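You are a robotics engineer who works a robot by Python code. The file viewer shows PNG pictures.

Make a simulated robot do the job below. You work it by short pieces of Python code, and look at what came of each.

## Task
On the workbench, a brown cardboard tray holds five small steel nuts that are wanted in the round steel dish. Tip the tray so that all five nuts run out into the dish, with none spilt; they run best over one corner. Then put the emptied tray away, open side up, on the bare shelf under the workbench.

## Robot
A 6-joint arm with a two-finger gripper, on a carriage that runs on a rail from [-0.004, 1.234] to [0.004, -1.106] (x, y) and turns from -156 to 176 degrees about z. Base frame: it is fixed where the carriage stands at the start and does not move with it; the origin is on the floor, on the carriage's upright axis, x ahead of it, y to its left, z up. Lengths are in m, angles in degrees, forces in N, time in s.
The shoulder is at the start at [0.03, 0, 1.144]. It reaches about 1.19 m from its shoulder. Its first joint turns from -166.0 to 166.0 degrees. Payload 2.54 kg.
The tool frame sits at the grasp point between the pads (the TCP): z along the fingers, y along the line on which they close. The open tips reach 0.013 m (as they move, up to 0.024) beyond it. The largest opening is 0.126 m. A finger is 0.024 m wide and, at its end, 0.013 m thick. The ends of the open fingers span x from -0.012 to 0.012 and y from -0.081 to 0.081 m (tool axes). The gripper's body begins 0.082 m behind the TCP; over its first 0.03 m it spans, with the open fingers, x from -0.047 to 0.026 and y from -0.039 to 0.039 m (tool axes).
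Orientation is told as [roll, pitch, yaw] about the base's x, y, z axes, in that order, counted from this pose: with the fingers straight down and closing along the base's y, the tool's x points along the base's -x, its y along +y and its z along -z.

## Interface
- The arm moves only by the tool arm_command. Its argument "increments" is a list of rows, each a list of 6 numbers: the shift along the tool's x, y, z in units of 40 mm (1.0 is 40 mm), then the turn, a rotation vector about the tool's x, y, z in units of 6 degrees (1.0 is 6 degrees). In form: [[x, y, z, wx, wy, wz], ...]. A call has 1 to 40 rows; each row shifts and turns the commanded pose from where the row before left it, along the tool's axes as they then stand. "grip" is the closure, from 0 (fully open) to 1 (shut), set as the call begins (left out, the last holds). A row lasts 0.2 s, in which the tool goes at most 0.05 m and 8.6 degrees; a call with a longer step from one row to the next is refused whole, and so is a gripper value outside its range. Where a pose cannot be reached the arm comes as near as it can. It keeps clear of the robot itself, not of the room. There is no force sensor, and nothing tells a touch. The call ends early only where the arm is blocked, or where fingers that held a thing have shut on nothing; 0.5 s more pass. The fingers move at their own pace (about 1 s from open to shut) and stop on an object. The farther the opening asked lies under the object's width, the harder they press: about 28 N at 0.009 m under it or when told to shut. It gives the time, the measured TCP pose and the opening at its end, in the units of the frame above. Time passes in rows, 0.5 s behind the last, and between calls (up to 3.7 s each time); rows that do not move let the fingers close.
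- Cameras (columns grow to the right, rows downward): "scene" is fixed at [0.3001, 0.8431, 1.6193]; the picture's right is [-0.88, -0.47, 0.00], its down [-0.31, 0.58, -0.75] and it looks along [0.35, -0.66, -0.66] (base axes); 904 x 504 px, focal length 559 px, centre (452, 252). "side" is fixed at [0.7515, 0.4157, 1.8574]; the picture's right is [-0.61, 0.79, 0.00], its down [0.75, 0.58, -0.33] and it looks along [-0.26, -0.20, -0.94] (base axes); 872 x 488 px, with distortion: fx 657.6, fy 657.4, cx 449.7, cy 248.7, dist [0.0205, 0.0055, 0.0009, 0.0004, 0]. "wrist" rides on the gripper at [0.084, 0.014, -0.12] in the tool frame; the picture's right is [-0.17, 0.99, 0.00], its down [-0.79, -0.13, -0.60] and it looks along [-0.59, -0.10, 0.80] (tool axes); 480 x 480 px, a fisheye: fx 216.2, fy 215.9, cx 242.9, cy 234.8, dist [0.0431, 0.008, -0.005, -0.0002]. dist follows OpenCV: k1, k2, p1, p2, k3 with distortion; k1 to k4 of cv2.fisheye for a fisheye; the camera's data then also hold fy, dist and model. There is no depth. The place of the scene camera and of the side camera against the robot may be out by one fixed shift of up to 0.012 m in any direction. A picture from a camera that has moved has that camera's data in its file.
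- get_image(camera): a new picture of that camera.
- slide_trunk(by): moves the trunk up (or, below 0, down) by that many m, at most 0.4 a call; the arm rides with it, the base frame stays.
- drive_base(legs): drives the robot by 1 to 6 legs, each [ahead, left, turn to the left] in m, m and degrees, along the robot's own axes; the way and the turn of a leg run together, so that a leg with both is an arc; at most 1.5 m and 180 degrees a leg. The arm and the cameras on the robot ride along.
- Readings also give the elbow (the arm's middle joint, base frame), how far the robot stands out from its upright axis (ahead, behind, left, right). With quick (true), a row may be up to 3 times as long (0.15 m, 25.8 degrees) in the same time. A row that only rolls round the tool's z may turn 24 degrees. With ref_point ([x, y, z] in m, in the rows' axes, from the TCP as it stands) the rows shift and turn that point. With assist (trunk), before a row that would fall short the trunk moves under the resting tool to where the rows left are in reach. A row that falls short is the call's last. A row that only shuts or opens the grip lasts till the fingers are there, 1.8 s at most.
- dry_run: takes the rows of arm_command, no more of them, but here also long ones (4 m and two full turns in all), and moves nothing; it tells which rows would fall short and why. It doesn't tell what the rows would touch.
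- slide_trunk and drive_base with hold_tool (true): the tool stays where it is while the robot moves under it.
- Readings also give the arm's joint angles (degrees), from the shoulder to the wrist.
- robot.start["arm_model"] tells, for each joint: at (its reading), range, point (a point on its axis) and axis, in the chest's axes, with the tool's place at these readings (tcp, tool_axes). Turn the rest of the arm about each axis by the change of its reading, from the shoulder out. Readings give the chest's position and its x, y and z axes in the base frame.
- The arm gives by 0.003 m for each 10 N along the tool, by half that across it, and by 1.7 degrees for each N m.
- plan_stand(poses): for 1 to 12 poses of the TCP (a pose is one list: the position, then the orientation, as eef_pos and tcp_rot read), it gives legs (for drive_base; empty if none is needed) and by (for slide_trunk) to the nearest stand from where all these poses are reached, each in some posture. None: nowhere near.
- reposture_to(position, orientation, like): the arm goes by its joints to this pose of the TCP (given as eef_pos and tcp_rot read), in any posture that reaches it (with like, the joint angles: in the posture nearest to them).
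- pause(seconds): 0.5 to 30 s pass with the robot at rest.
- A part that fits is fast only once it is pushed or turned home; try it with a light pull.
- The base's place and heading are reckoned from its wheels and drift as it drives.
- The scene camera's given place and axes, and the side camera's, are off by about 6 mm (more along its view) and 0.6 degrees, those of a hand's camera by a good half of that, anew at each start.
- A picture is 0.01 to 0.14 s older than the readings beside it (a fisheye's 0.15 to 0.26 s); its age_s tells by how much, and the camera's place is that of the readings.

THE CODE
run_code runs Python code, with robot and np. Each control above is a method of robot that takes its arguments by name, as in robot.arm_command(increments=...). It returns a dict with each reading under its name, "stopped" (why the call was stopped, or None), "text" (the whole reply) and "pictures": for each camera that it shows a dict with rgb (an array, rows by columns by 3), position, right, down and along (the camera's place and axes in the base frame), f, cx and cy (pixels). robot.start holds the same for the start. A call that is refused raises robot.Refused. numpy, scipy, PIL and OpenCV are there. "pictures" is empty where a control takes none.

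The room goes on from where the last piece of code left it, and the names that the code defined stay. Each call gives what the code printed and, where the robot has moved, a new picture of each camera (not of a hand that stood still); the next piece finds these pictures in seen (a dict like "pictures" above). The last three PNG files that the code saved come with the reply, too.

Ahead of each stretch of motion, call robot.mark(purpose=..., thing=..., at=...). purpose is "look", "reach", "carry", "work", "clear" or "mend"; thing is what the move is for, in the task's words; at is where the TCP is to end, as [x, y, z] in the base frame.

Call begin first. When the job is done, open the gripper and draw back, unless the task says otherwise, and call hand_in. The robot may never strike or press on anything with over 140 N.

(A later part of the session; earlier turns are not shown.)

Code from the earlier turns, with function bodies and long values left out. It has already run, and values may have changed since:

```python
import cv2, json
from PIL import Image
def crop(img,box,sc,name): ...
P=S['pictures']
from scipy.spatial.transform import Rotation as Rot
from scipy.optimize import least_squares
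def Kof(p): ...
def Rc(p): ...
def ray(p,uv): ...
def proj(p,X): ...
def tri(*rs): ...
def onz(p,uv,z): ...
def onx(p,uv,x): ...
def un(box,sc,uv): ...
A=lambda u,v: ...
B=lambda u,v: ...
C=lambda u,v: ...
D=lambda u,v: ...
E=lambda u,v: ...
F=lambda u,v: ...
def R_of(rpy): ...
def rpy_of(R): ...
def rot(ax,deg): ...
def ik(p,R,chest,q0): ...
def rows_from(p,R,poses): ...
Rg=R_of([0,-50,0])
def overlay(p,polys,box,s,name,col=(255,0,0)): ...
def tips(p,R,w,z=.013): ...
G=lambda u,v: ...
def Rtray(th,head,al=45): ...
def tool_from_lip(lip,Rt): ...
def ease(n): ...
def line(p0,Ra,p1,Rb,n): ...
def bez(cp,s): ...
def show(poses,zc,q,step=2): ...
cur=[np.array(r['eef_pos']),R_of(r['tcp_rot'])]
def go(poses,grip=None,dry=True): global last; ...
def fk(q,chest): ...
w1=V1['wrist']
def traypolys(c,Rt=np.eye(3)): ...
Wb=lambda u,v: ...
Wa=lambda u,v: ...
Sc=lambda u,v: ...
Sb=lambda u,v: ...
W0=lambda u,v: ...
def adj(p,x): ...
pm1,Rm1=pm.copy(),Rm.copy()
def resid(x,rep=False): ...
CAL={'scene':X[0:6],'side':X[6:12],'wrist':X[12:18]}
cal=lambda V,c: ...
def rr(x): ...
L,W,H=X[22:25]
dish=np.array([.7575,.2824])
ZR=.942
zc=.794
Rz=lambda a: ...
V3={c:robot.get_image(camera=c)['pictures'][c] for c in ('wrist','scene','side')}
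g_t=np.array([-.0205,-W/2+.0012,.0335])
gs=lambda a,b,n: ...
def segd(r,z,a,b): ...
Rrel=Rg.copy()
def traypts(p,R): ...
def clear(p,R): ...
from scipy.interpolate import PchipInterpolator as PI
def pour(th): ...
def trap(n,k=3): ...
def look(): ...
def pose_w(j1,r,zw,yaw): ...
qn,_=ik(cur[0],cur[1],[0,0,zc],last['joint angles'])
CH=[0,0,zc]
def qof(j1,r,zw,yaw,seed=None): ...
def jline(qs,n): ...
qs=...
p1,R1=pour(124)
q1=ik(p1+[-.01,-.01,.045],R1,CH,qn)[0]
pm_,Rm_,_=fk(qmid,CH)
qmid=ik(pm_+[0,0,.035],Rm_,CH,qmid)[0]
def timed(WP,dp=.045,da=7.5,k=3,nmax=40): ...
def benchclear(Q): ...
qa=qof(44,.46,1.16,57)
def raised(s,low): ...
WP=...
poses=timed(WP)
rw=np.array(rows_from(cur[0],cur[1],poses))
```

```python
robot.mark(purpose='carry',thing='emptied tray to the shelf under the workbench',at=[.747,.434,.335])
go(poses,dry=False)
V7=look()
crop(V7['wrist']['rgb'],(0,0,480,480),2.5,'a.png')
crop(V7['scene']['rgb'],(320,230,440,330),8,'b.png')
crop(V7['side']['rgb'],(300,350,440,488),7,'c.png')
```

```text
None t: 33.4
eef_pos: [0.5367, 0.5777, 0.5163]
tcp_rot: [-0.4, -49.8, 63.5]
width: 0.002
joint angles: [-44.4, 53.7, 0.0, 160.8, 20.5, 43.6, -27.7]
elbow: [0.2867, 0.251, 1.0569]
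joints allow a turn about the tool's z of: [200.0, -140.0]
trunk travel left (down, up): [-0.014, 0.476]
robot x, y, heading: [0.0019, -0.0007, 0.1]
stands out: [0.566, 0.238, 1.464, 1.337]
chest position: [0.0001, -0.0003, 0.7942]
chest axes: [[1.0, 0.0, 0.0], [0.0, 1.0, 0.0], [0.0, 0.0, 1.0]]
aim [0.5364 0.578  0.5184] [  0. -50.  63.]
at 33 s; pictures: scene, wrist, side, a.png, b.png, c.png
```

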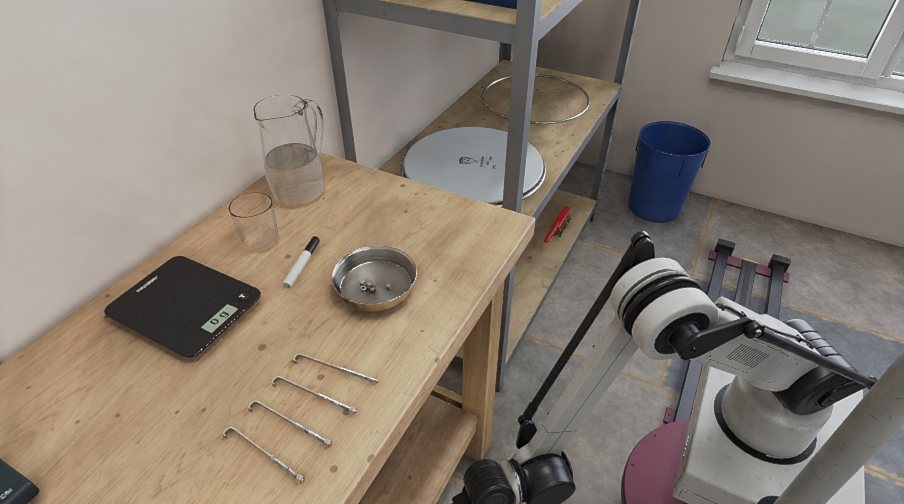

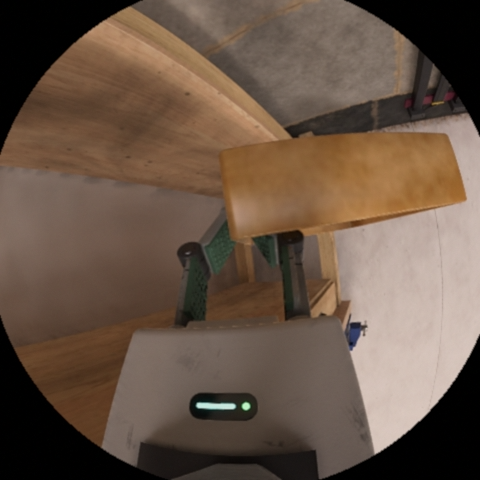

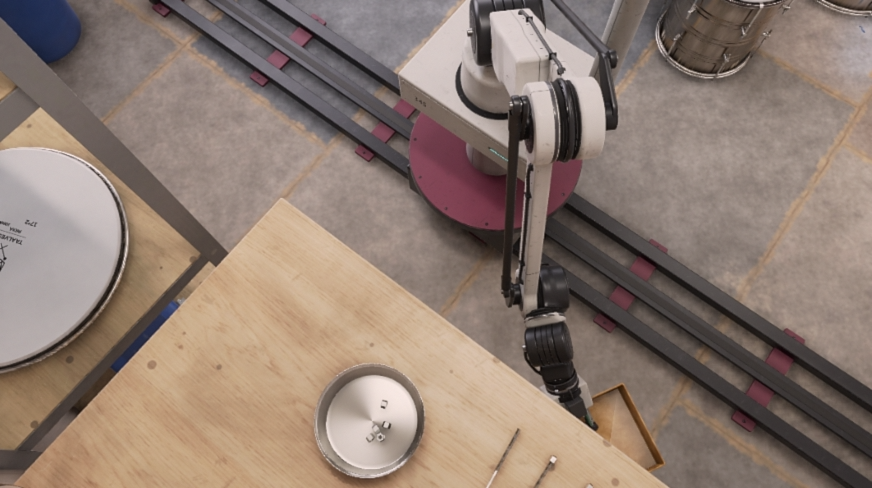

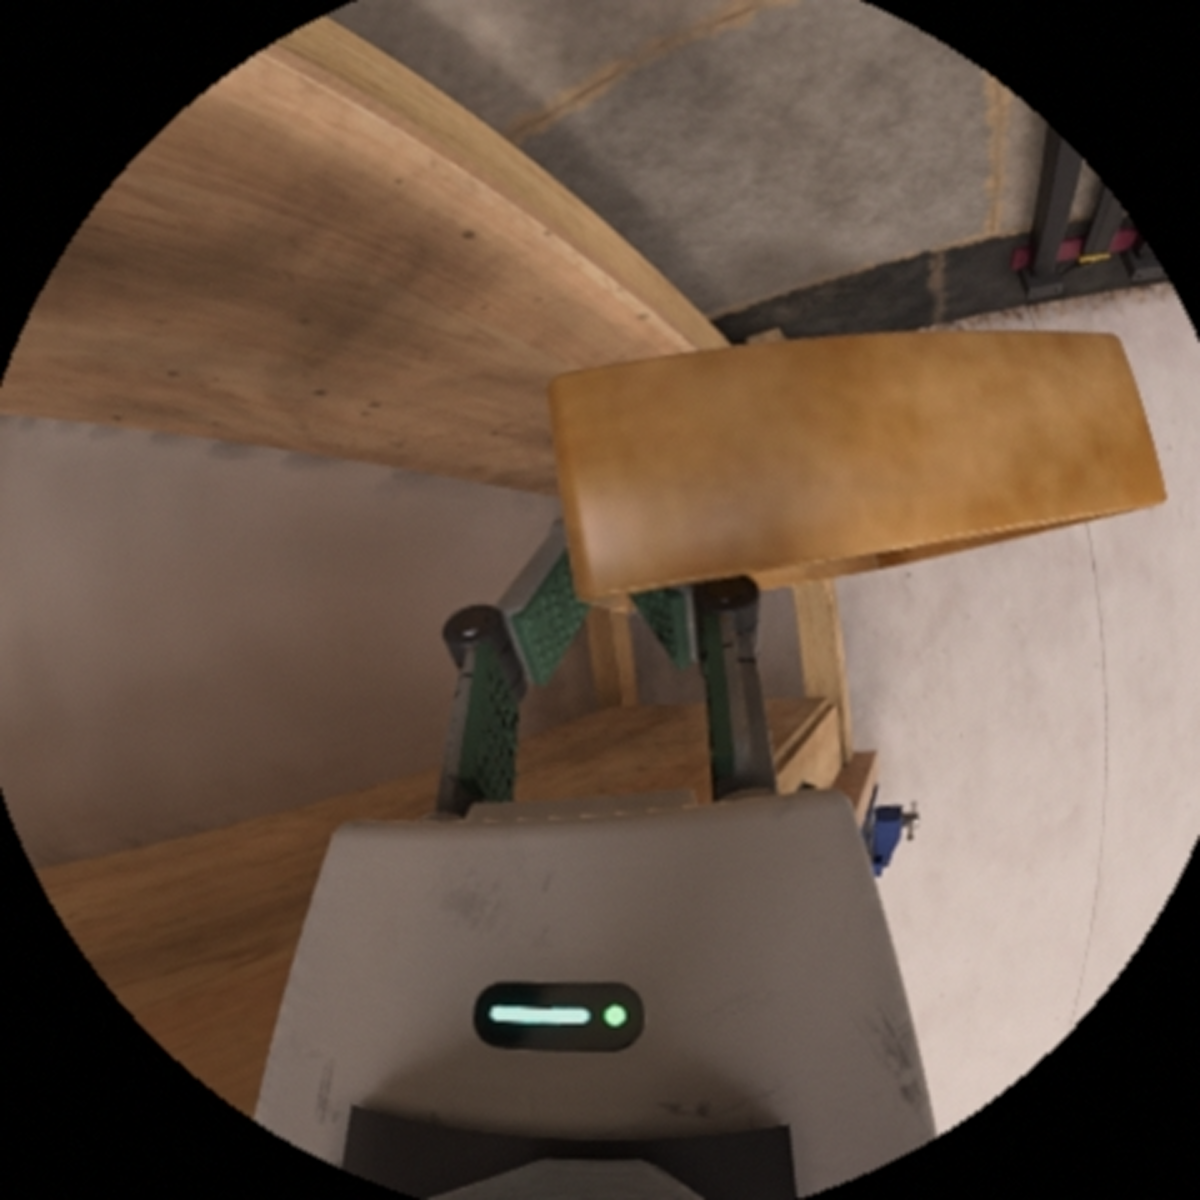

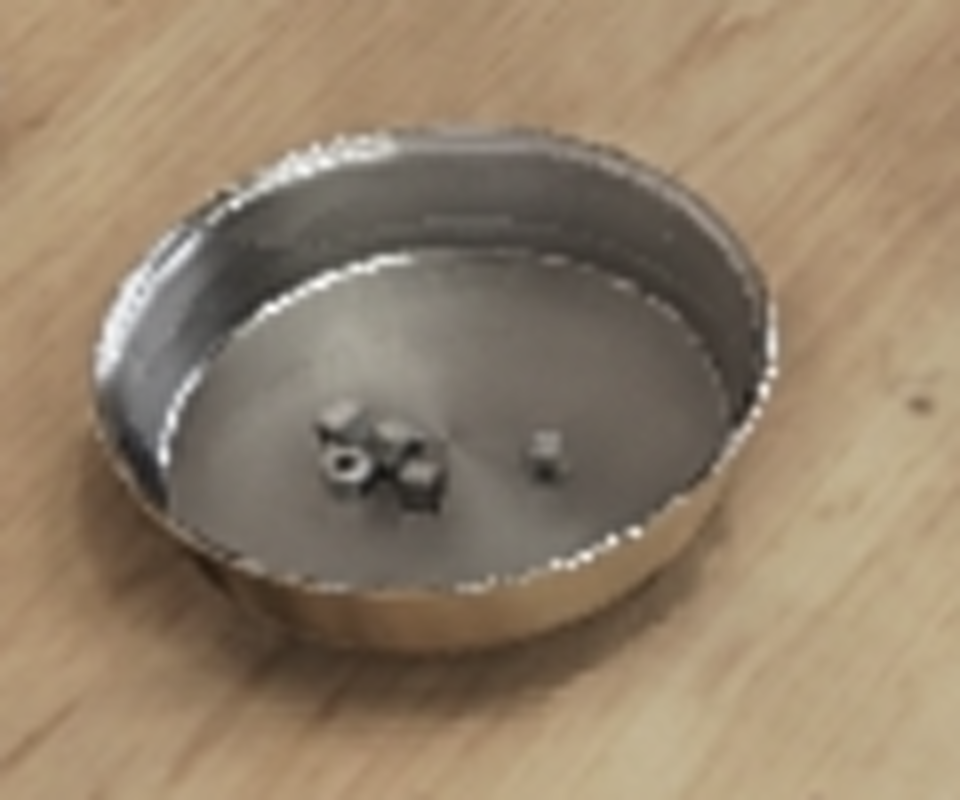

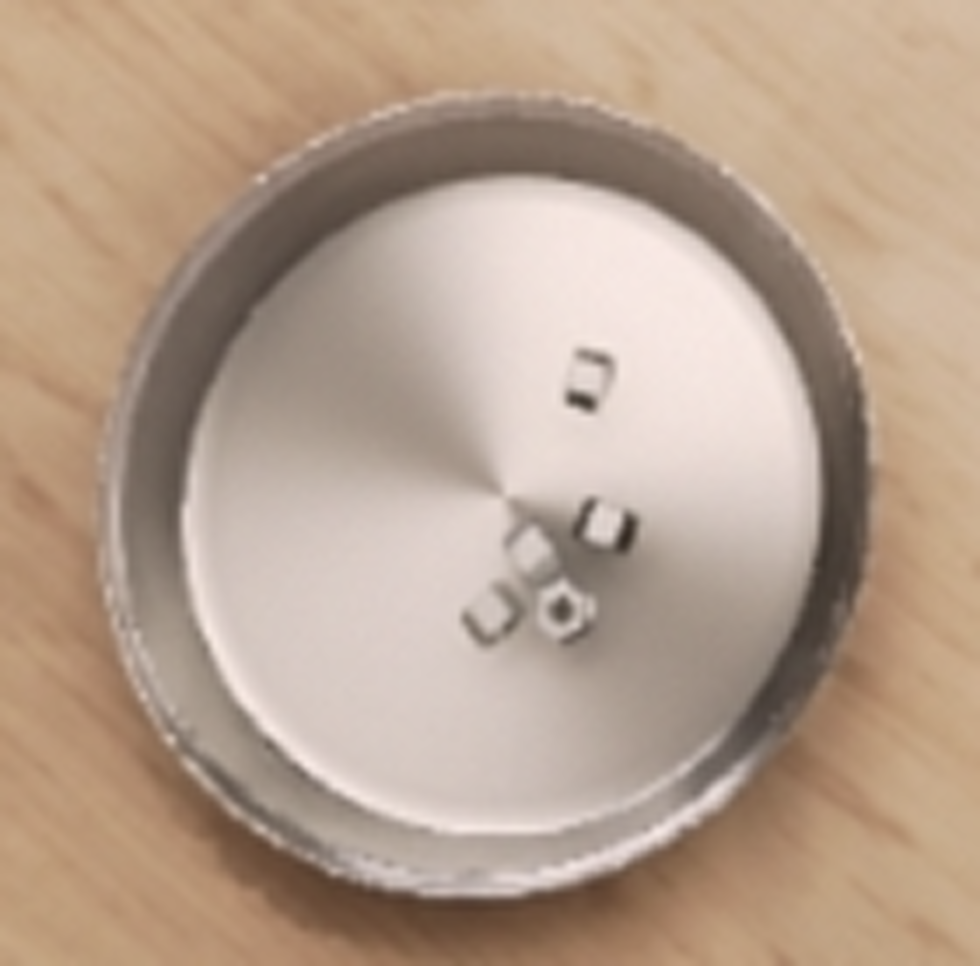

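```python
w7=cal(V7,'wrist');w0=cal(P,'wrist');s0=cal(P,'scene')
print(w7['position'])
print('knot',tri(ray(w7,C(468,235)),ray(w0,F(660,162))))
for x in (.62,.625,.63,.635,.64):
    print(x,'top edge',[onx(w7,C(*q),x)[2].round(3) for q in [(265,55),(400,128),(500,195),(600,280),(675,350)]],'board low',[onx(w7,C(*q),x)[2].round(3) for q in [(280,45),(500,180),(690,345)]],'drawer',onx(w7,C(832,700),x),onx(w7,C(775,752),x))
print('back',[onz(w7,C(*q),.3) for q in [(10,413),(300,452),(550,495)]])
def rect(p,z,xr,yr,res=.001):
    xs=np.arange(*xr,res);ys=np.arange(*yr,res);G_=np.array(np.meshgrid(xs,ys,indexing='ij')).reshape(2,-1).T
    uv=proj(p,np.c_[G_,np.full(len(G_),z)]).reshape(len(xs),len(ys),2).astype(np.float32)
    return cv2.remap(p['rgb'],uv[...,0],uv[...,1],cv2.INTER_CUBIC)
Image.fromarray(np.vstack([rect(p,.3,(.58,1.1),(.1,1.2)) for p in (w7,w0)])).save('a.png')
crop(w7['rgb'],(60,0,320,170),4.5,'b.png')
crop(V7['wrist']['rgb'],(180,100,480,280),4.5,'c.png')
```

```text
[0.4552 0.4517 0.5279]
knot (array([0.6766, 0.6701, 0.2496]), [0.0007, 0.0007])
0.62 top edge [np.float64(0.271), np.float64(0.269), np.float64(0.271), np.float64(0.282), np.float64(0.294)] board low [np.float64(0.257), np.float64(0.256), np.float64(0.271)] drawer [0.62   1.3194 0.6913] [0.62   0.9835 0.679 ]
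0.625 top edge [np.float64(0.263), np.float64(0.262), np.float64(0.263), np.float64(0.274), np.float64(0.287)] board low [np.float64(0.249), np.float64(0.248), np.float64(0.264)] drawer [0.625  1.3457 0.6962] [0.625  0.9996 0.6835]
0.63 top edge [np.float64(0.255), np.float64(0.254), np.float64(0.255), np.float64(0.267), np.float64(0.28)] board low [np.float64(0.241), np.float64(0.24), np.float64(0.256)] drawer [0.63   1.372  0.7012] [0.63   1.0158 0.6881]
0.635 top edge [np.float64(0.248), np.float64(0.246), np.float64(0.247), np.float64(0.259), np.float64(0.273)] board low [np.float64(0.233), np.float64(0.232), np.float64(0.248)] drawer [0.635  1.3983 0.7062] [0.635  1.0319 0.6927]
0.64 top edge [np.float64(0.24), np.float64(0.238), np.float64(0.239), np.float64(0.252), np.float64(0.266)] board low [np.float64(0.225), np.float64(0.223), np.float64(0.24)] drawer [0.64   1.4247 0.7111] [0.64   1.048  0.6973]
back [array([1.0041, 0.4052, 0.3   ]), array([1.0049, 0.7121, 0.3   ]), array([0.996 , 1.1477, 0.3   ])]
at 33 s; pictures: a.png, b.png, c.png
```

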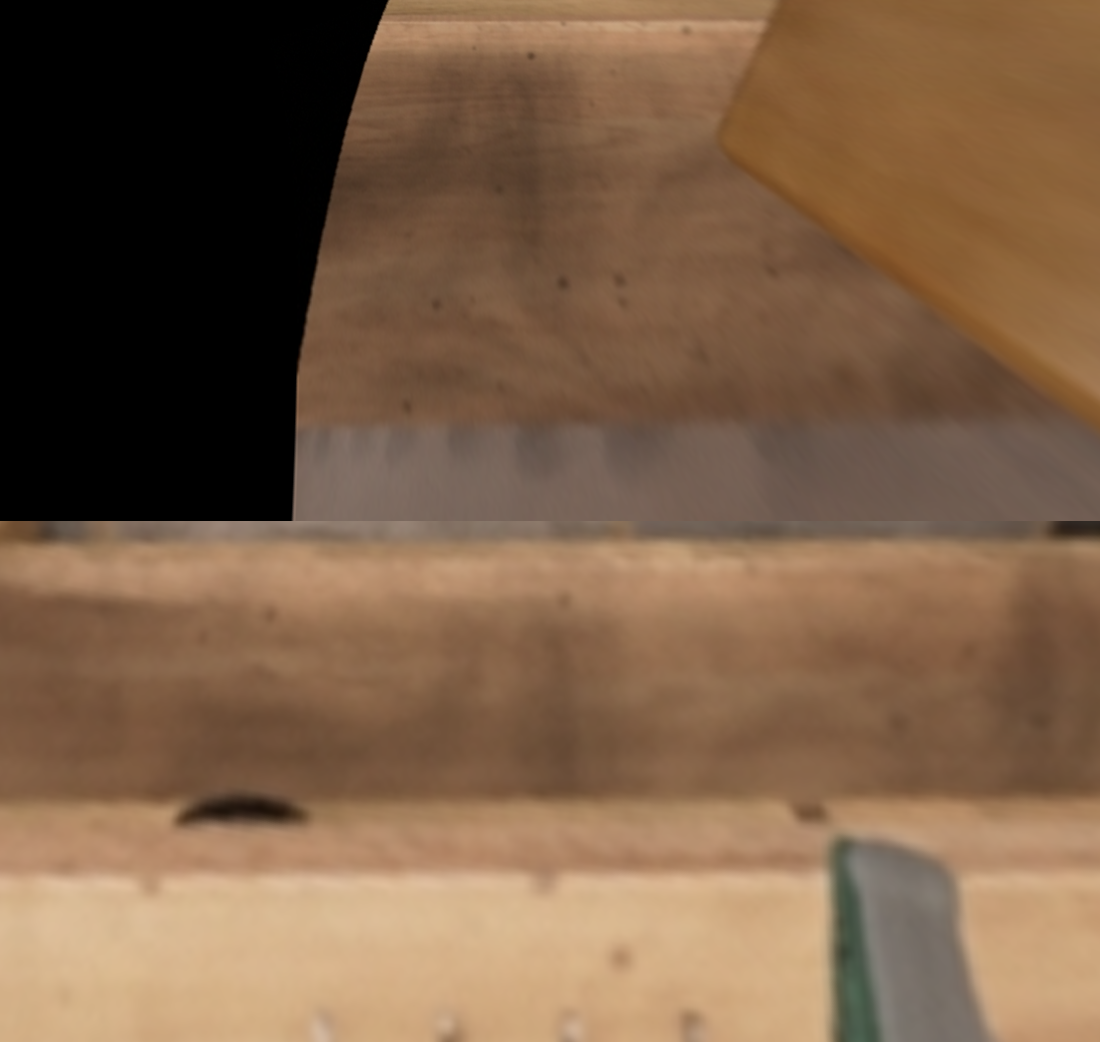

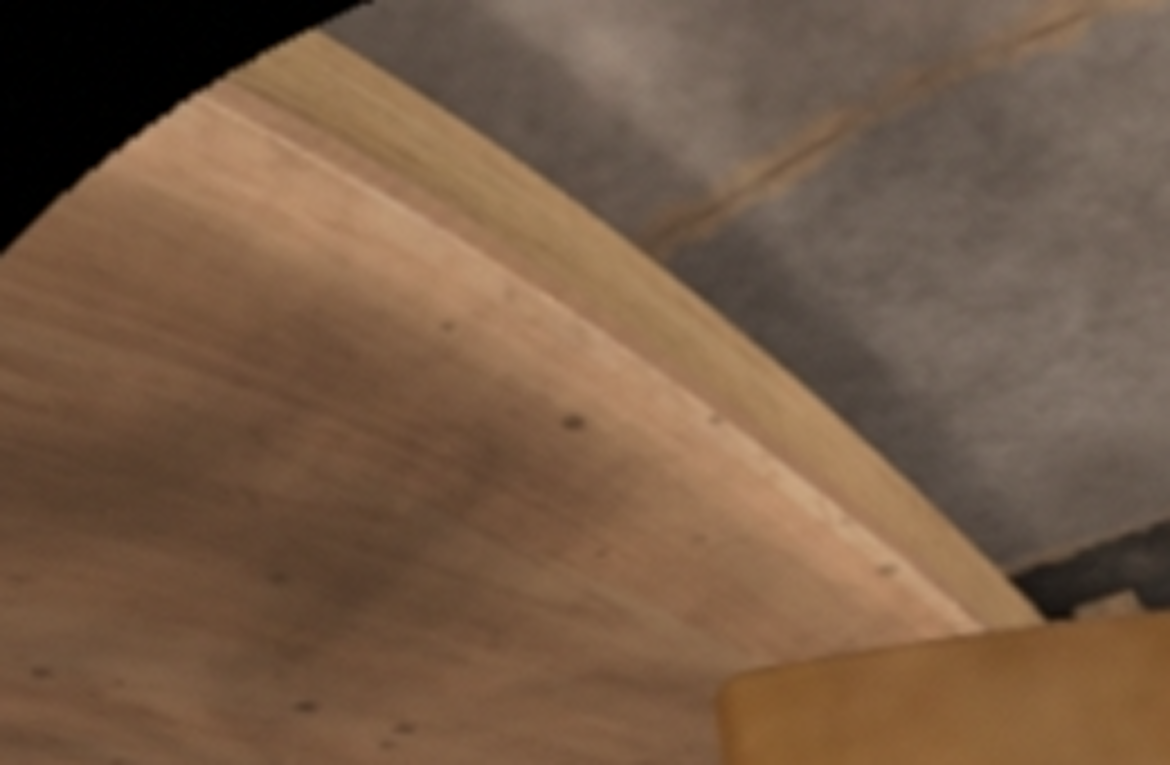

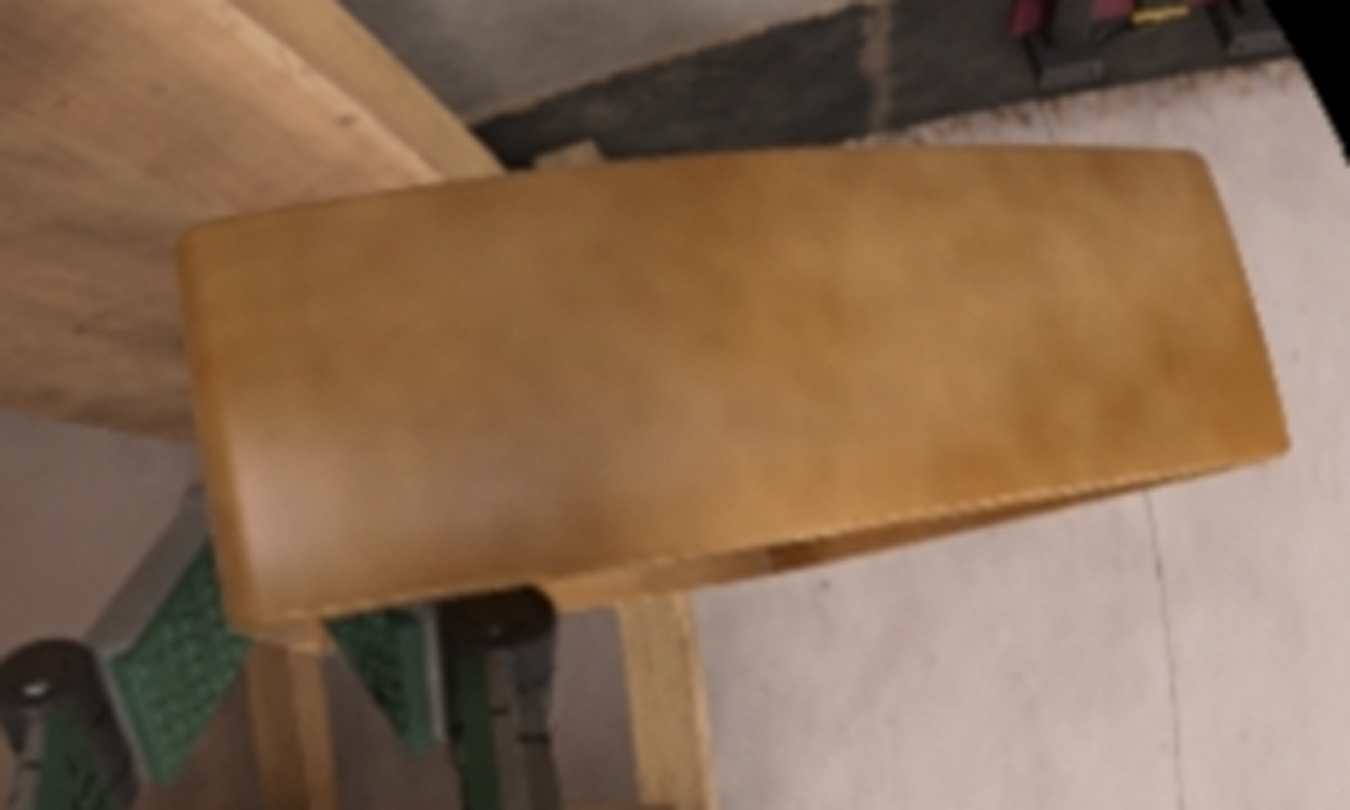

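```python
K_=lambda u,v:un((180,100),4.5,(u,v))
cs=np.array([(-1,-1,0),(-1,1,0),(-1,1,1),(-1,-1,1),(1,-1,1),(1,1,1)])*[L/2,W/2,H]
u3=np.array([K_(*q) for q in [(152,238),(1225,160),(1310,480),(190,635),(328,648),(790,582)]])
u7=np.array([K_(*q) for q in [(177,234),(1203,153),(1292,452),(226,625),(327,652),(772,572)]])
# hand camera in tool axes
wt=dict(w1);wt['position']=Rm1.T@(np.array(w1['position'])-pm1)
for k in ('right','down','along'): wt[k]=Rm1.T@np.array(w1[k])
wt=adj(wt,CAL['wrist'])
T0=(cs-g_t)@Rg
piv=np.array([0,0,.022])
def slip(u):
    f=lambda x:np.r_[((proj(wt,(T0-piv)@Rot.from_rotvec(x[:3]).as_matrix().T+piv+x[3:])-proj(wt,T0))-(u-u3)).ravel(),x[3:]/.001]
    r=least_squares(f,np.zeros(6),x_scale=.01);print('rot (tool axes)',np.degrees(r.x[:3]),'shift',r.x[3:],np.abs(r.fun).max());return r.x
print(proj(wt,T0)-u3)
xs=slip(u7)
print('in tray axes',Rg@np.degrees(xs[:3]))
print('knot2',tri(ray(w7,C(468,235)),ray(w0,F(660,162))))
def hp(a,s1=3,s2=25):
    a=a.astype(np.float32).mean(2);return cv2.GaussianBlur(a,(0,0),s1)-cv2.GaussianBlur(a,(0,0),s2)
for z in np.arange(.23,.276,.005):
    a,b=[hp(rect(p,z,(.665,.85),(.55,.85))) for p in (w7,w0)];print(round(z,3),np.corrcoef(a.ravel(),b.ravel())[0,1].round(3))
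print('floor check: grout line',[onz(w7,C(*q),0) for q in [(515,138),(750,5)]],[onz(w0,C(*q),0) for q in [(745,380),(728,210)]])
```

```text
[[-1.1129 -1.0654]
 [-1.3047  1.1799]
 [-2.0672 -1.8568]
 [-0.1954 -3.3883]
 [-1.6078 -0.6025]
 [-0.591  -0.043 ]]
rot (tool axes) [ 2.3561 -0.2763  0.0168] shift [-0.0004  0.0003  0.0005] 1.32784179118363
in tray axes [-1.5016 -0.2763 -1.8157]
knot2 (array([0.6766, 0.6701, 0.2496]), [0.0007, 0.0007])
0.23 0.809
0.235 0.865
0.24 0.915
0.245 0.942
0.25 0.914
0.255 0.823
0.26 0.675
0.265 0.544
0.27 0.419
0.275 0.29
floor check: grout line [array([0.7196, 0.7863, 0.    ]), array([0.4406, 0.7818, 0.    ])] [array([0.6714, 0.7834, 0.    ]), array([0.2151, 0.7792, 0.    ])]
at 33 s; pictures: none, as the robot has not moved
```

```python
Rs=Rot.from_rotvec(xs[:3]).as_matrix()
# tray -> tool:  t = Rs (Rg^T (c - g) - piv) + piv + shift
Rrel=Rg@Rs.T
g_t0=g_t.copy()
g_t=g_t0+Rg@(piv-Rs.T@(piv+xs[3:]));print(g_t)
def place_pose(a,r,zb,yaw=0):
    R=Rz(yaw)@Rrel;z=zb+g_t[2];w=np.array([.03+r*np.cos(np.radians(a)),r*np.sin(np.radians(a)),0]);p=w+.2358*R[:,2];p[2]=z;return p,R
pP,RP=place_pose(34,.648,.247)
print(pP,ik(pP,RP,[0,0,.7802],[-34,80,0,160,-30,50,40])[0])
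robot.mark(purpose='carry',thing='emptied tray to the shelf under the workbench',at=[float(v) for v in pP])
r=robot.slide_trunk(by=-.014);print(r['stopped'],r['text'])
zc=r['chest position'][2];CH=[0,0,zc]
cur[0]=np.array(r['eef_pos']);cur[1]=R_of(r['tcp_rot'])
qn=ik(cur[0],cur[1],CH,r['joint angles'])[0]
WP=[qn]+[ik(*place_pose(*a),CH,[-a[0],70,0,160,-10,45,10])[0] for a in [(42,.625,.40,42),(37.5,.645,.32,15),(34,.648,.272,0)]]
print(np.array(WP).round(1))
poses=timed(WP,dp=.04,da=7,k=4)
for p,R in poses:
    Q=traypts(p,R);print(p.round(3),Q[:,2].min().round(3))
dr=robot.dry_run(increments=rows_from(cur[0],cur[1],poses+[place_pose(34,.648,z) for z in (.26,.25,.245,.242)]))['text'];print(len(poses),dr)
if 'every row' in dr:
    go(poses,dry=False)
    V8=look()
    crop(V8['wrist']['rgb'],(0,0,480,480),2.5,'a.png')
```

```text
[-0.0211 -0.0639  0.0336]
[0.747  0.3721 0.2806] [-34.      83.2968   0.     165.4288 -31.2643  49.0841  44.8039]
None t: 34.2
eef_pos: [0.537, 0.5773, 0.5034]
tcp_rot: [0.1, -50.0, 63.0]
width: 0.002
joint angles: [-44.4, 53.6, 0.0, 160.8, 21.0, 43.5, -27.8]
elbow: [0.288, 0.251, 1.0446]
trunk travel left (down, up): [0.0, 0.49]
robot x, y, heading: [0.0019, -0.0007, 0.1]
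stands out: [0.566, 0.238, 1.464, 1.337]
chest position: [0.0006, 0.0005, 0.7798]
chest axes: [[1.0, 0.0, 0.0], [0.0, 1.0, 0.0], [0.0, 0.0, 1.0]]
[[-44.4  53.6   0.  160.9  21.   43.5 -27.8]
 [-42.   63.5   0.  162.4   3.6  40.3  -2.8]
 [-37.5  74.1   0.  163.8 -21.4  43.9  30.6]
 [-34.   80.1   0.  164.9 -31.3  49.1  44.8]]
[0.543 0.576 0.499] 0.462
[0.553 0.574 0.491] 0.454
[0.57  0.57  0.478] 0.442
[0.591 0.562 0.46 ] 0.426
[0.611 0.552 0.443] 0.409
[0.63  0.54  0.426] 0.393
[0.647 0.526 0.411] 0.377
[0.664 0.509 0.396] 0.362
[0.681 0.492 0.383] 0.348
[0.696 0.473 0.37 ] 0.335
[0.71  0.452 0.356] 0.322
[0.723 0.431 0.342] 0.308
[0.734 0.408 0.327] 0.294
[0.741 0.39  0.317] 0.283
[0.745 0.378 0.309] 0.276
[0.747 0.372 0.306] 0.272
16 every row is in reach
None t: 37.7
eef_pos: [0.7465, 0.3718, 0.3059]
tcp_rot: [2.2, -49.7, -0.2]
width: 0.002
joint angles: [-34.0, 80.0, 0.0, 164.9, -31.4, 49.2, 45.1]
elbow: [0.396, 0.2456, 0.8552]
joints allow a turn about the tool's z of: [120.0, -210.0]
trunk travel left (down, up): [0.0, 0.49]
robot x, y, heading: [0.0019, -0.0007, 0.1]
stands out: [0.774, 0.238, 1.464, 1.337]
chest position: [0.0006, 0.0005, 0.78]
chest axes: [[1.0, 0.0, 0.0], [0.0, 1.0, 0.0], [0.0, 0.0, 1.0]]
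aim [0.747  0.3721 0.3056] [  2.3295 -49.7241   0.0348]
at 38 s; pictures: scene, wrist, side, a.png
```

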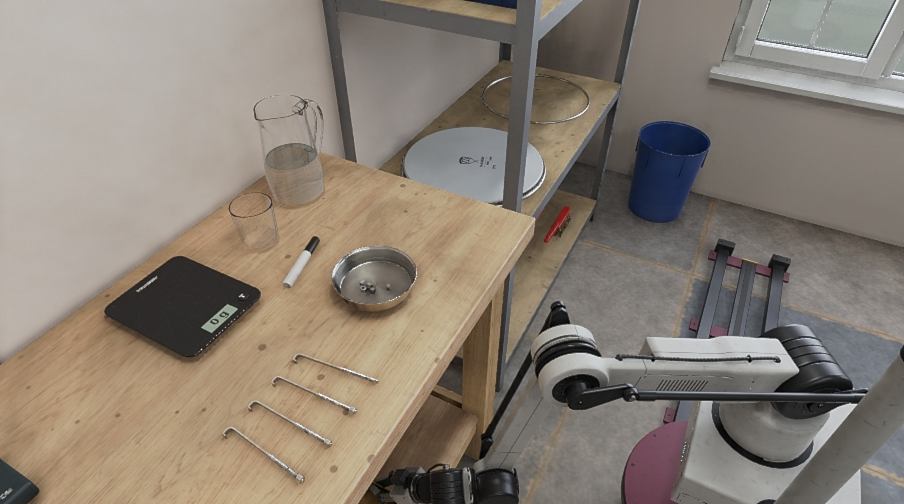

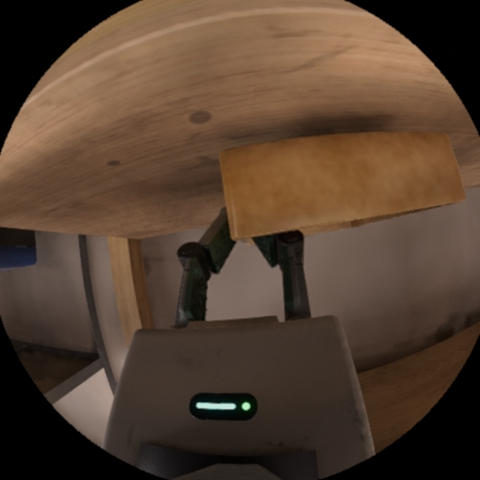

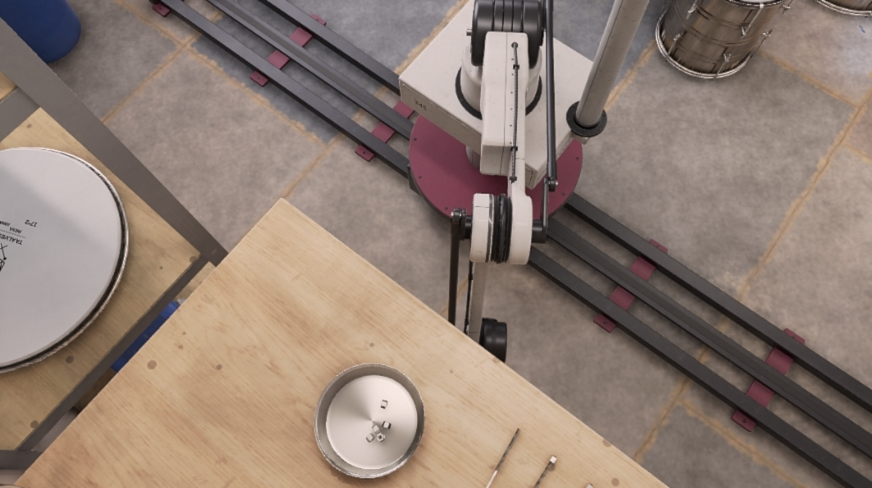

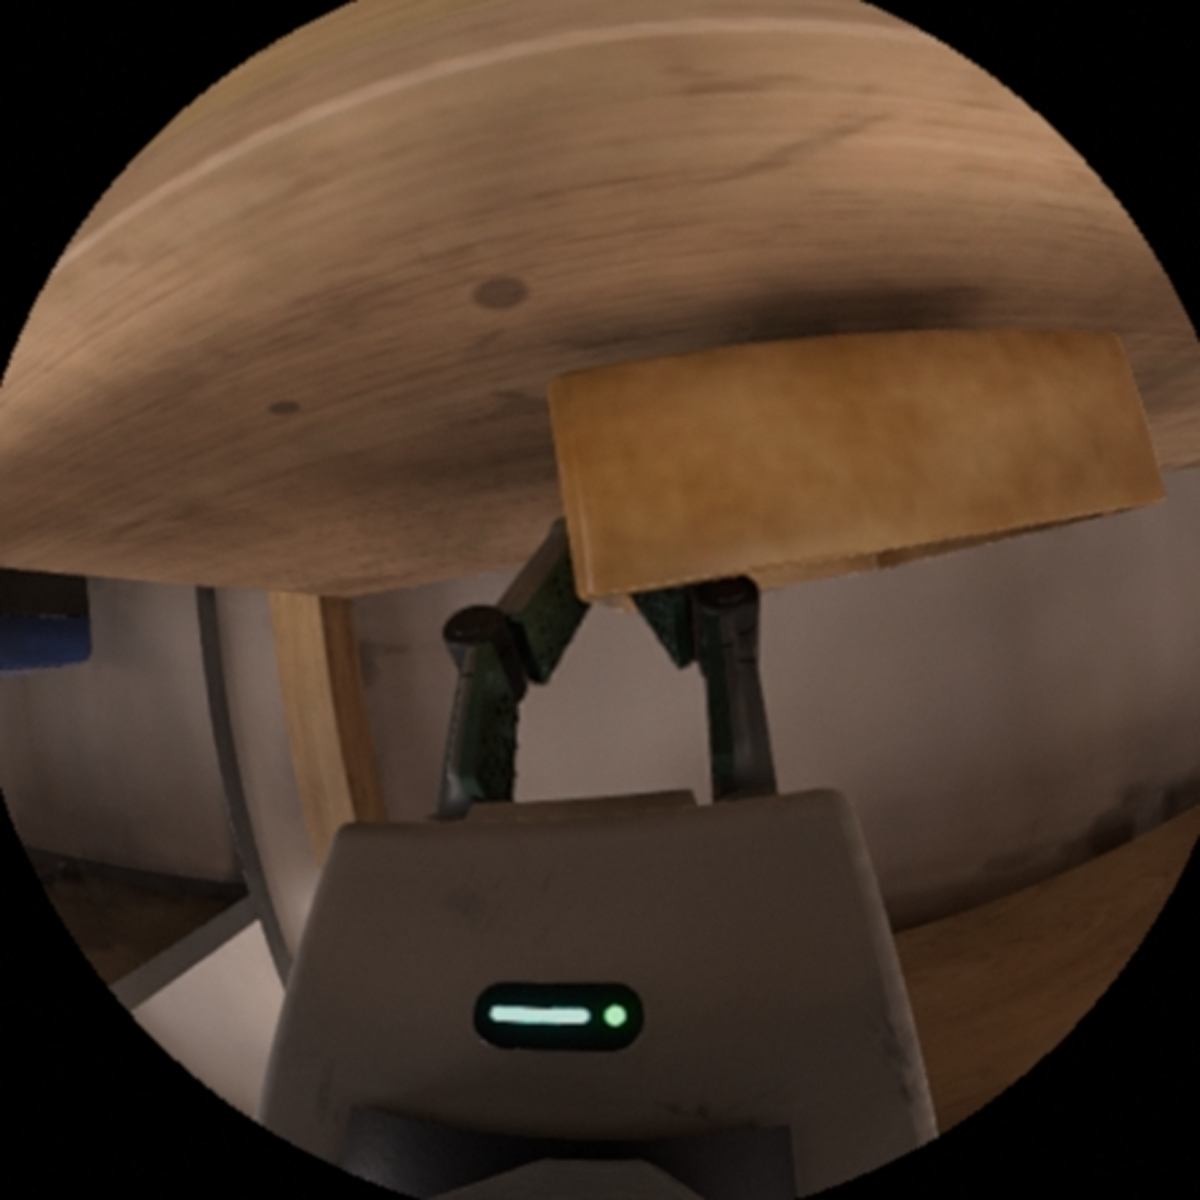

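```python
w8=cal(V8,'wrist');print(w8['position'])
def rayto(p,Xp): d=np.array(Xp)-p['position'];return np.array(p['position']),d/np.linalg.norm(d)
print('big',tri(ray(w8,C(500,293)),rayto(w0,(.673,.370,.3))))
print('small',tri(ray(w8,C(284,408)),rayto(w0,(.696,.303,.3))),tri(ray(w8,C(284,408)),ray(s0,E(244,971))))
for z in (.24,.245,.25,.255):
    print(z,'back w7',[onz(w7,C(*q),z)[0].round(3) for q in [(10,413),(300,452)]],'back w8',[onz(w8,C(*q),z)[0].round(3) for q in [(360,596),(515,569),(1190,467)]],'front w7',onz(w7,C(400,128),z)[0].round(4),'front w8',[onz(w8,C(*q),z)[0].round(4) for q in [(760,22),(400,78),(150,195)]])
# the same measure as on the bench: camera height over the surface when the tray stood
print('cam height at grasp',cal(V3,'wrist')['position'][2],'tray bottom below cam',[ (onx(cal(V3,'wrist'),u3[i],.7225)-cal(V3,'wrist')['position'])[2].round(4) for i in (0,1)])
print('now',[onx(w8,u7[i],.7465-.063).round(4) for i in (0,1)])
```

```text
[0.5975 0.3837 0.3172]
big (array([0.6933, 0.3642, 0.2452]), [0.0007, 0.0007])
small (array([0.717 , 0.2936, 0.2443]), [0.0012, 0.0012]) (array([0.7227, 0.2887, 0.2402]), [0.0008, 0.0008])
0.24 back w7 [np.float64(1.149), np.float64(1.15)] back w8 [np.float64(1.15), np.float64(1.153), np.float64(1.123)] front w7 0.6388 front w8 [np.float64(0.6421), np.float64(0.6415), np.float64(0.6409)]
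0.245 back w7 [np.float64(1.137), np.float64(1.138)] back w8 [np.float64(1.114), np.float64(1.117), np.float64(1.089)] front w7 0.6356 front w8 [np.float64(0.6392), np.float64(0.6387), np.float64(0.6381)]
0.25 back w7 [np.float64(1.124), np.float64(1.126)] back w8 [np.float64(1.078), np.float64(1.081), np.float64(1.055)] front w7 0.6324 front w8 [np.float64(0.6363), np.float64(0.6358), np.float64(0.6353)]
0.255 back w7 [np.float64(1.112), np.float64(1.113)] back w8 [np.float64(1.043), np.float64(1.045), np.float64(1.021)] front w7 0.6292 front w8 [np.float64(0.6335), np.float64(0.633), np.float64(0.6325)]
cam height at grasp 0.943762773701754 tray bottom below cam [np.float64(-0.0422), np.float64(-0.0438)]
now [array([0.6835, 0.3724, 0.2732]), array([0.6835, 0.4985, 0.2729])]
at 38 s; pictures: none, as the robot has not moved
```

```python
pP,RP=place_pose(33.3,.642,.242)
print(pP,ik(pP,RP,CH,last['joint angles'])[0])
robot.mark(purpose='carry',thing='emptied tray to the shelf under the workbench',at=[float(v) for v in pP])
r=go(line(cur[0],cur[1],pP,RP,6))
V9=look();w9=cal(V9,'wrist');print(w9['position'])
crop(V9['wrist']['rgb'],(0,0,480,480),2.5,'a.png')
crop(V9['wrist']['rgb'],(180,100,480,280),4.5,'c.png')
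for z in np.arange(.236,.249,.001):
    a,b=[hp(rect(p,z,(.65,.74),(.27,.35),.0005),1.5,10) for p in (w8,w9)];print(round(z,3),np.corrcoef(a.ravel(),b.ravel())[0,1].round(3))
```

```text
[0.7463 0.3622 0.2756] [-33.3     83.6843   0.     166.3366 -30.741   48.7235  44.0077]
None t: 39.2
eef_pos: [0.7479, 0.362, 0.2773]
tcp_rot: [2.5, -49.9, -0.3]
width: 0.002
joint angles: [-33.3, 83.4, 0.0, 166.2, -31.1, 48.6, 44.4]
elbow: [0.4021, 0.245, 0.8289]
joints allow a turn about the tool's z of: [120.0, -210.0]
trunk travel left (down, up): [0.0, 0.49]
robot x, y, heading: [0.0019, -0.0007, 0.1]
stands out: [0.774, 0.238, 1.464, 1.337]
chest position: [0.0004, 0.0004, 0.7801]
chest axes: [[1.0, 0.0, 0.0003], [0.0, 1.0, 0.0002], [-0.0003, -0.0002, 1.0]]
aim [0.7463 0.3622 0.2756] [  2.3295 -49.7241   0.0348]
[0.5977 0.375  0.2906]
0.236 -0.147
0.237 -0.162
0.238 -0.155
0.239 -0.127
0.24 -0.111
0.241 -0.083
0.242 -0.032
0.243 0.004
0.244 0.05
0.245 0.143
0.246 0.289
0.247 0.502
0.248 0.698
0.249 0.783
at 39 s; pictures: scene, wrist, side, a.png, c.png
```

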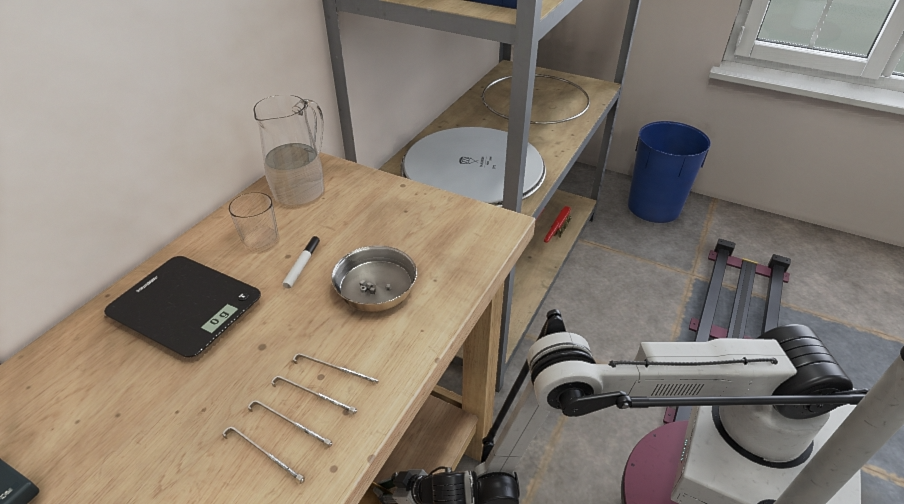

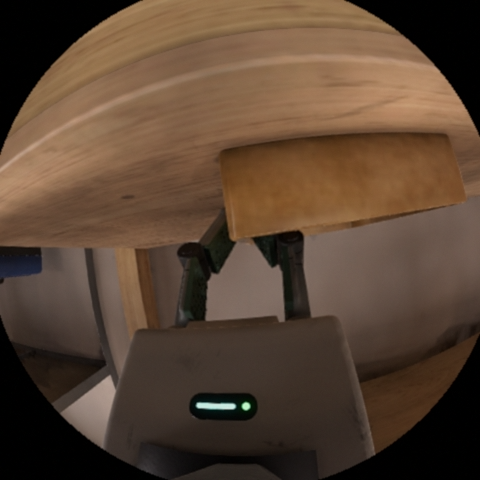

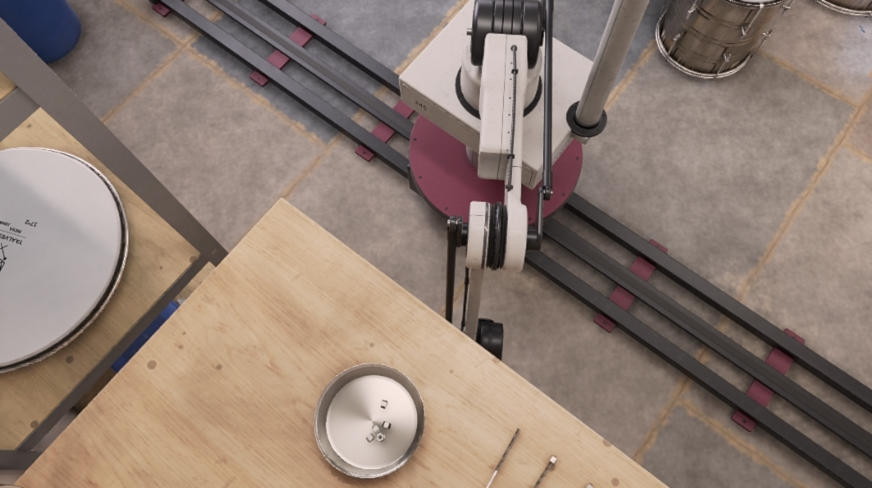

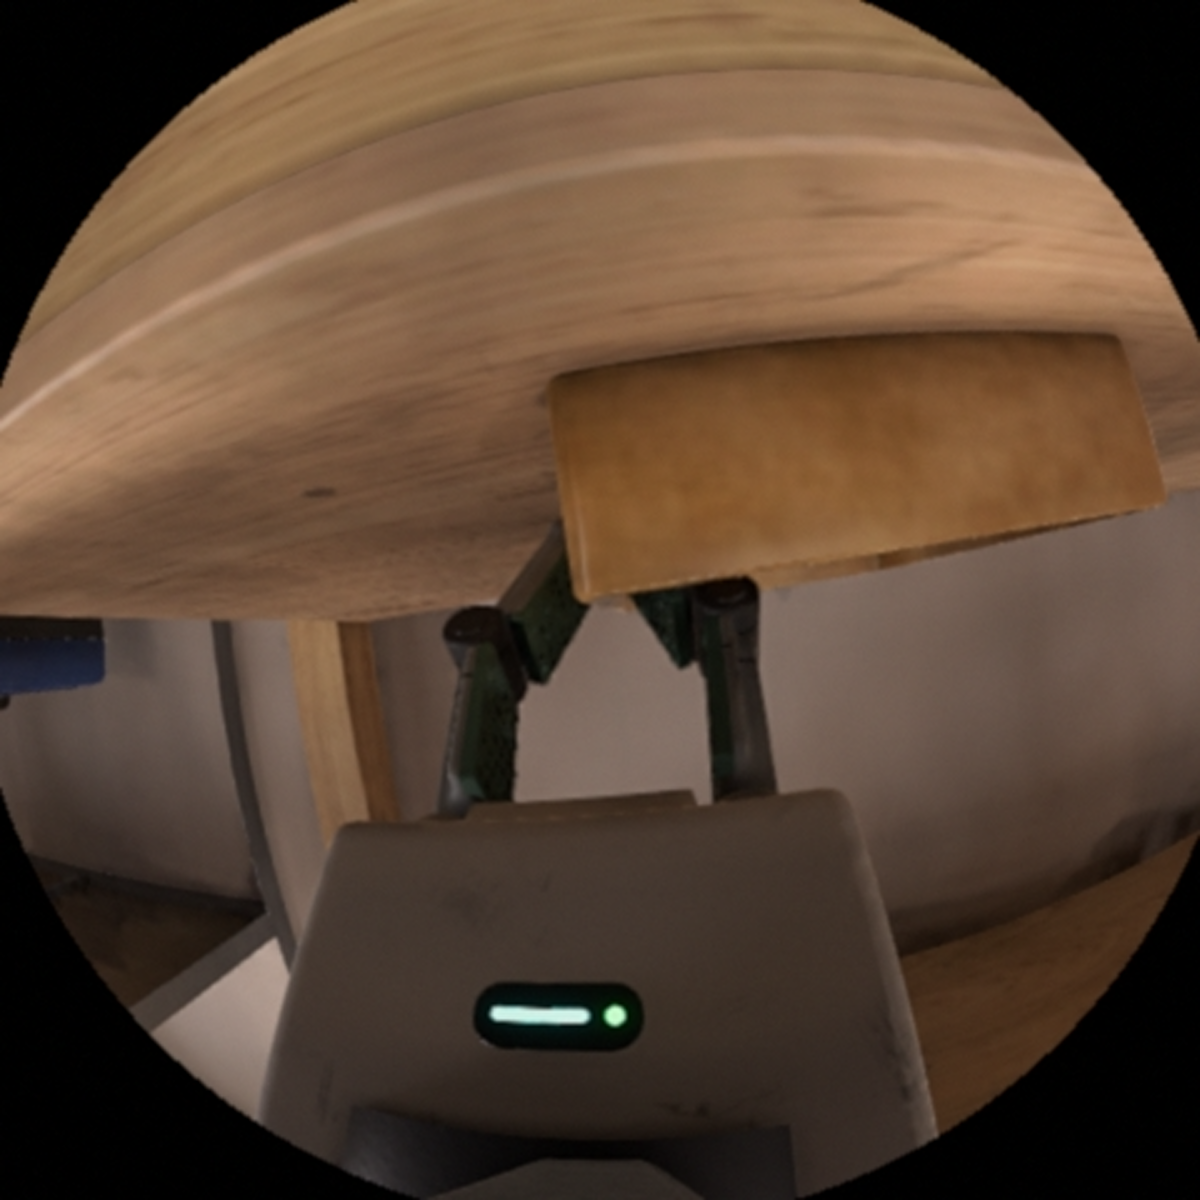

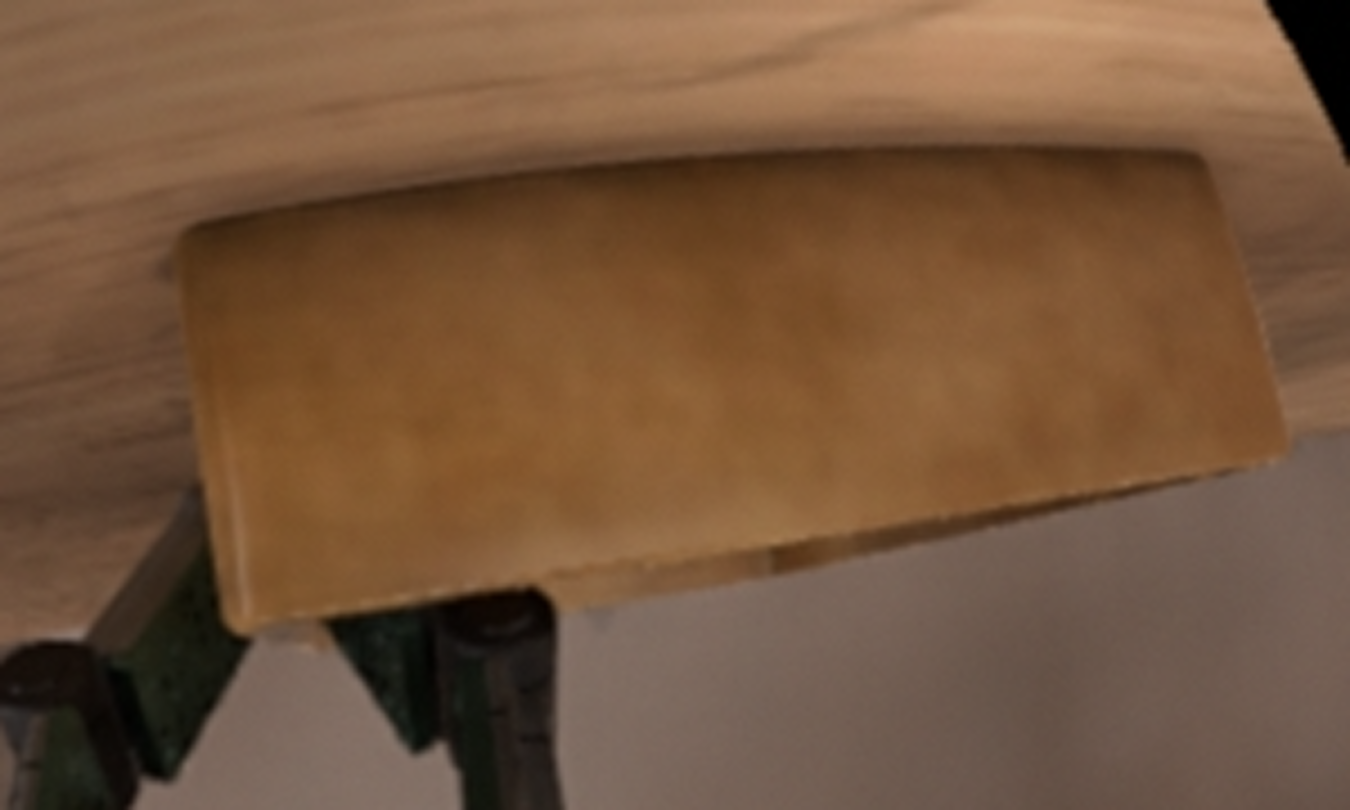

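```python
qn=ik(cur[0],cur[1],CH,last['joint angles'])[0]
WP=[qn]+[ik(*place_pose(*a),CH,[-a[0],70,0,160,-10,45,10])[0] for a in [(33.8,.636,.295,0),(37,.622,.37,10),(43,.59,.48,48)]]
print(np.array(WP).round(1))
poses=[(cur[0].copy(),cur[1].copy())]*3+timed(WP,dp=.04,da=7,k=3)
for p,R in poses: print(p.round(3))
robot.mark(purpose='clear',thing='emptied tray on the shelf',at=[float(v) for v in poses[-1][0]])
r=go(poses,grip=0.0)
V10=look()
crop(V10['wrist']['rgb'],(0,0,480,480),2.5,'a.png')
crop(V10['scene']['rgb'],(320,404,470,504),7,'b.png')
crop(V10['side']['rgb'],(300,350,440,488),6,'c.png')
```

```text
[[-33.3  83.7   0.  166.3 -30.7  48.7  44. ]
 [-33.8  76.9   0.  165.9 -31.1  49.   44.6]
 [-37.   67.1   0.  164.5 -25.6  45.7  36.4]
 [-43.   52.    0.  160.5   9.4  40.9 -10.4]]
[0.746 0.362 0.276]
[0.746 0.362 0.276]
[0.746 0.362 0.276]
[0.745 0.362 0.289]
[0.741 0.362 0.315]
[0.732 0.371 0.35 ]
[0.72  0.39  0.376]
[0.706 0.41  0.398]
[0.691 0.428 0.418]
[0.675 0.445 0.436]
[0.658 0.462 0.453]
[0.641 0.479 0.467]
[0.624 0.495 0.481]
[0.607 0.511 0.493]
[0.59  0.527 0.504]
[0.58  0.537 0.51 ]
[0.575 0.542 0.514]
None t: 44.2
eef_pos: [0.5752, 0.5423, 0.5129]
tcp_rot: [2.0, -49.9, 47.7]
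width: 0.1246
joint angles: [-43.1, 52.0, 0.0, 160.6, 8.8, 40.8, -9.7]
elbow: [0.2859, 0.2372, 1.0571]
joints allow a turn about the tool's z of: [180.0, -160.0]
trunk travel left (down, up): [0.0, 0.49]
robot x, y, heading: [0.0019, -0.0007, 0.1]
stands out: [0.647, 0.238, 1.464, 1.337]
chest position: [0.0006, 0.0005, 0.78]
chest axes: [[1.0, 0.0, 0.0], [0.0, 1.0, 0.0], [0.0, 0.0, 1.0]]
aim [0.5746 0.5424 0.5136] [  2.3295 -49.7241  48.0348]
at 44 s; pictures: scene, wrist, side, a.png, b.png, c.png
```

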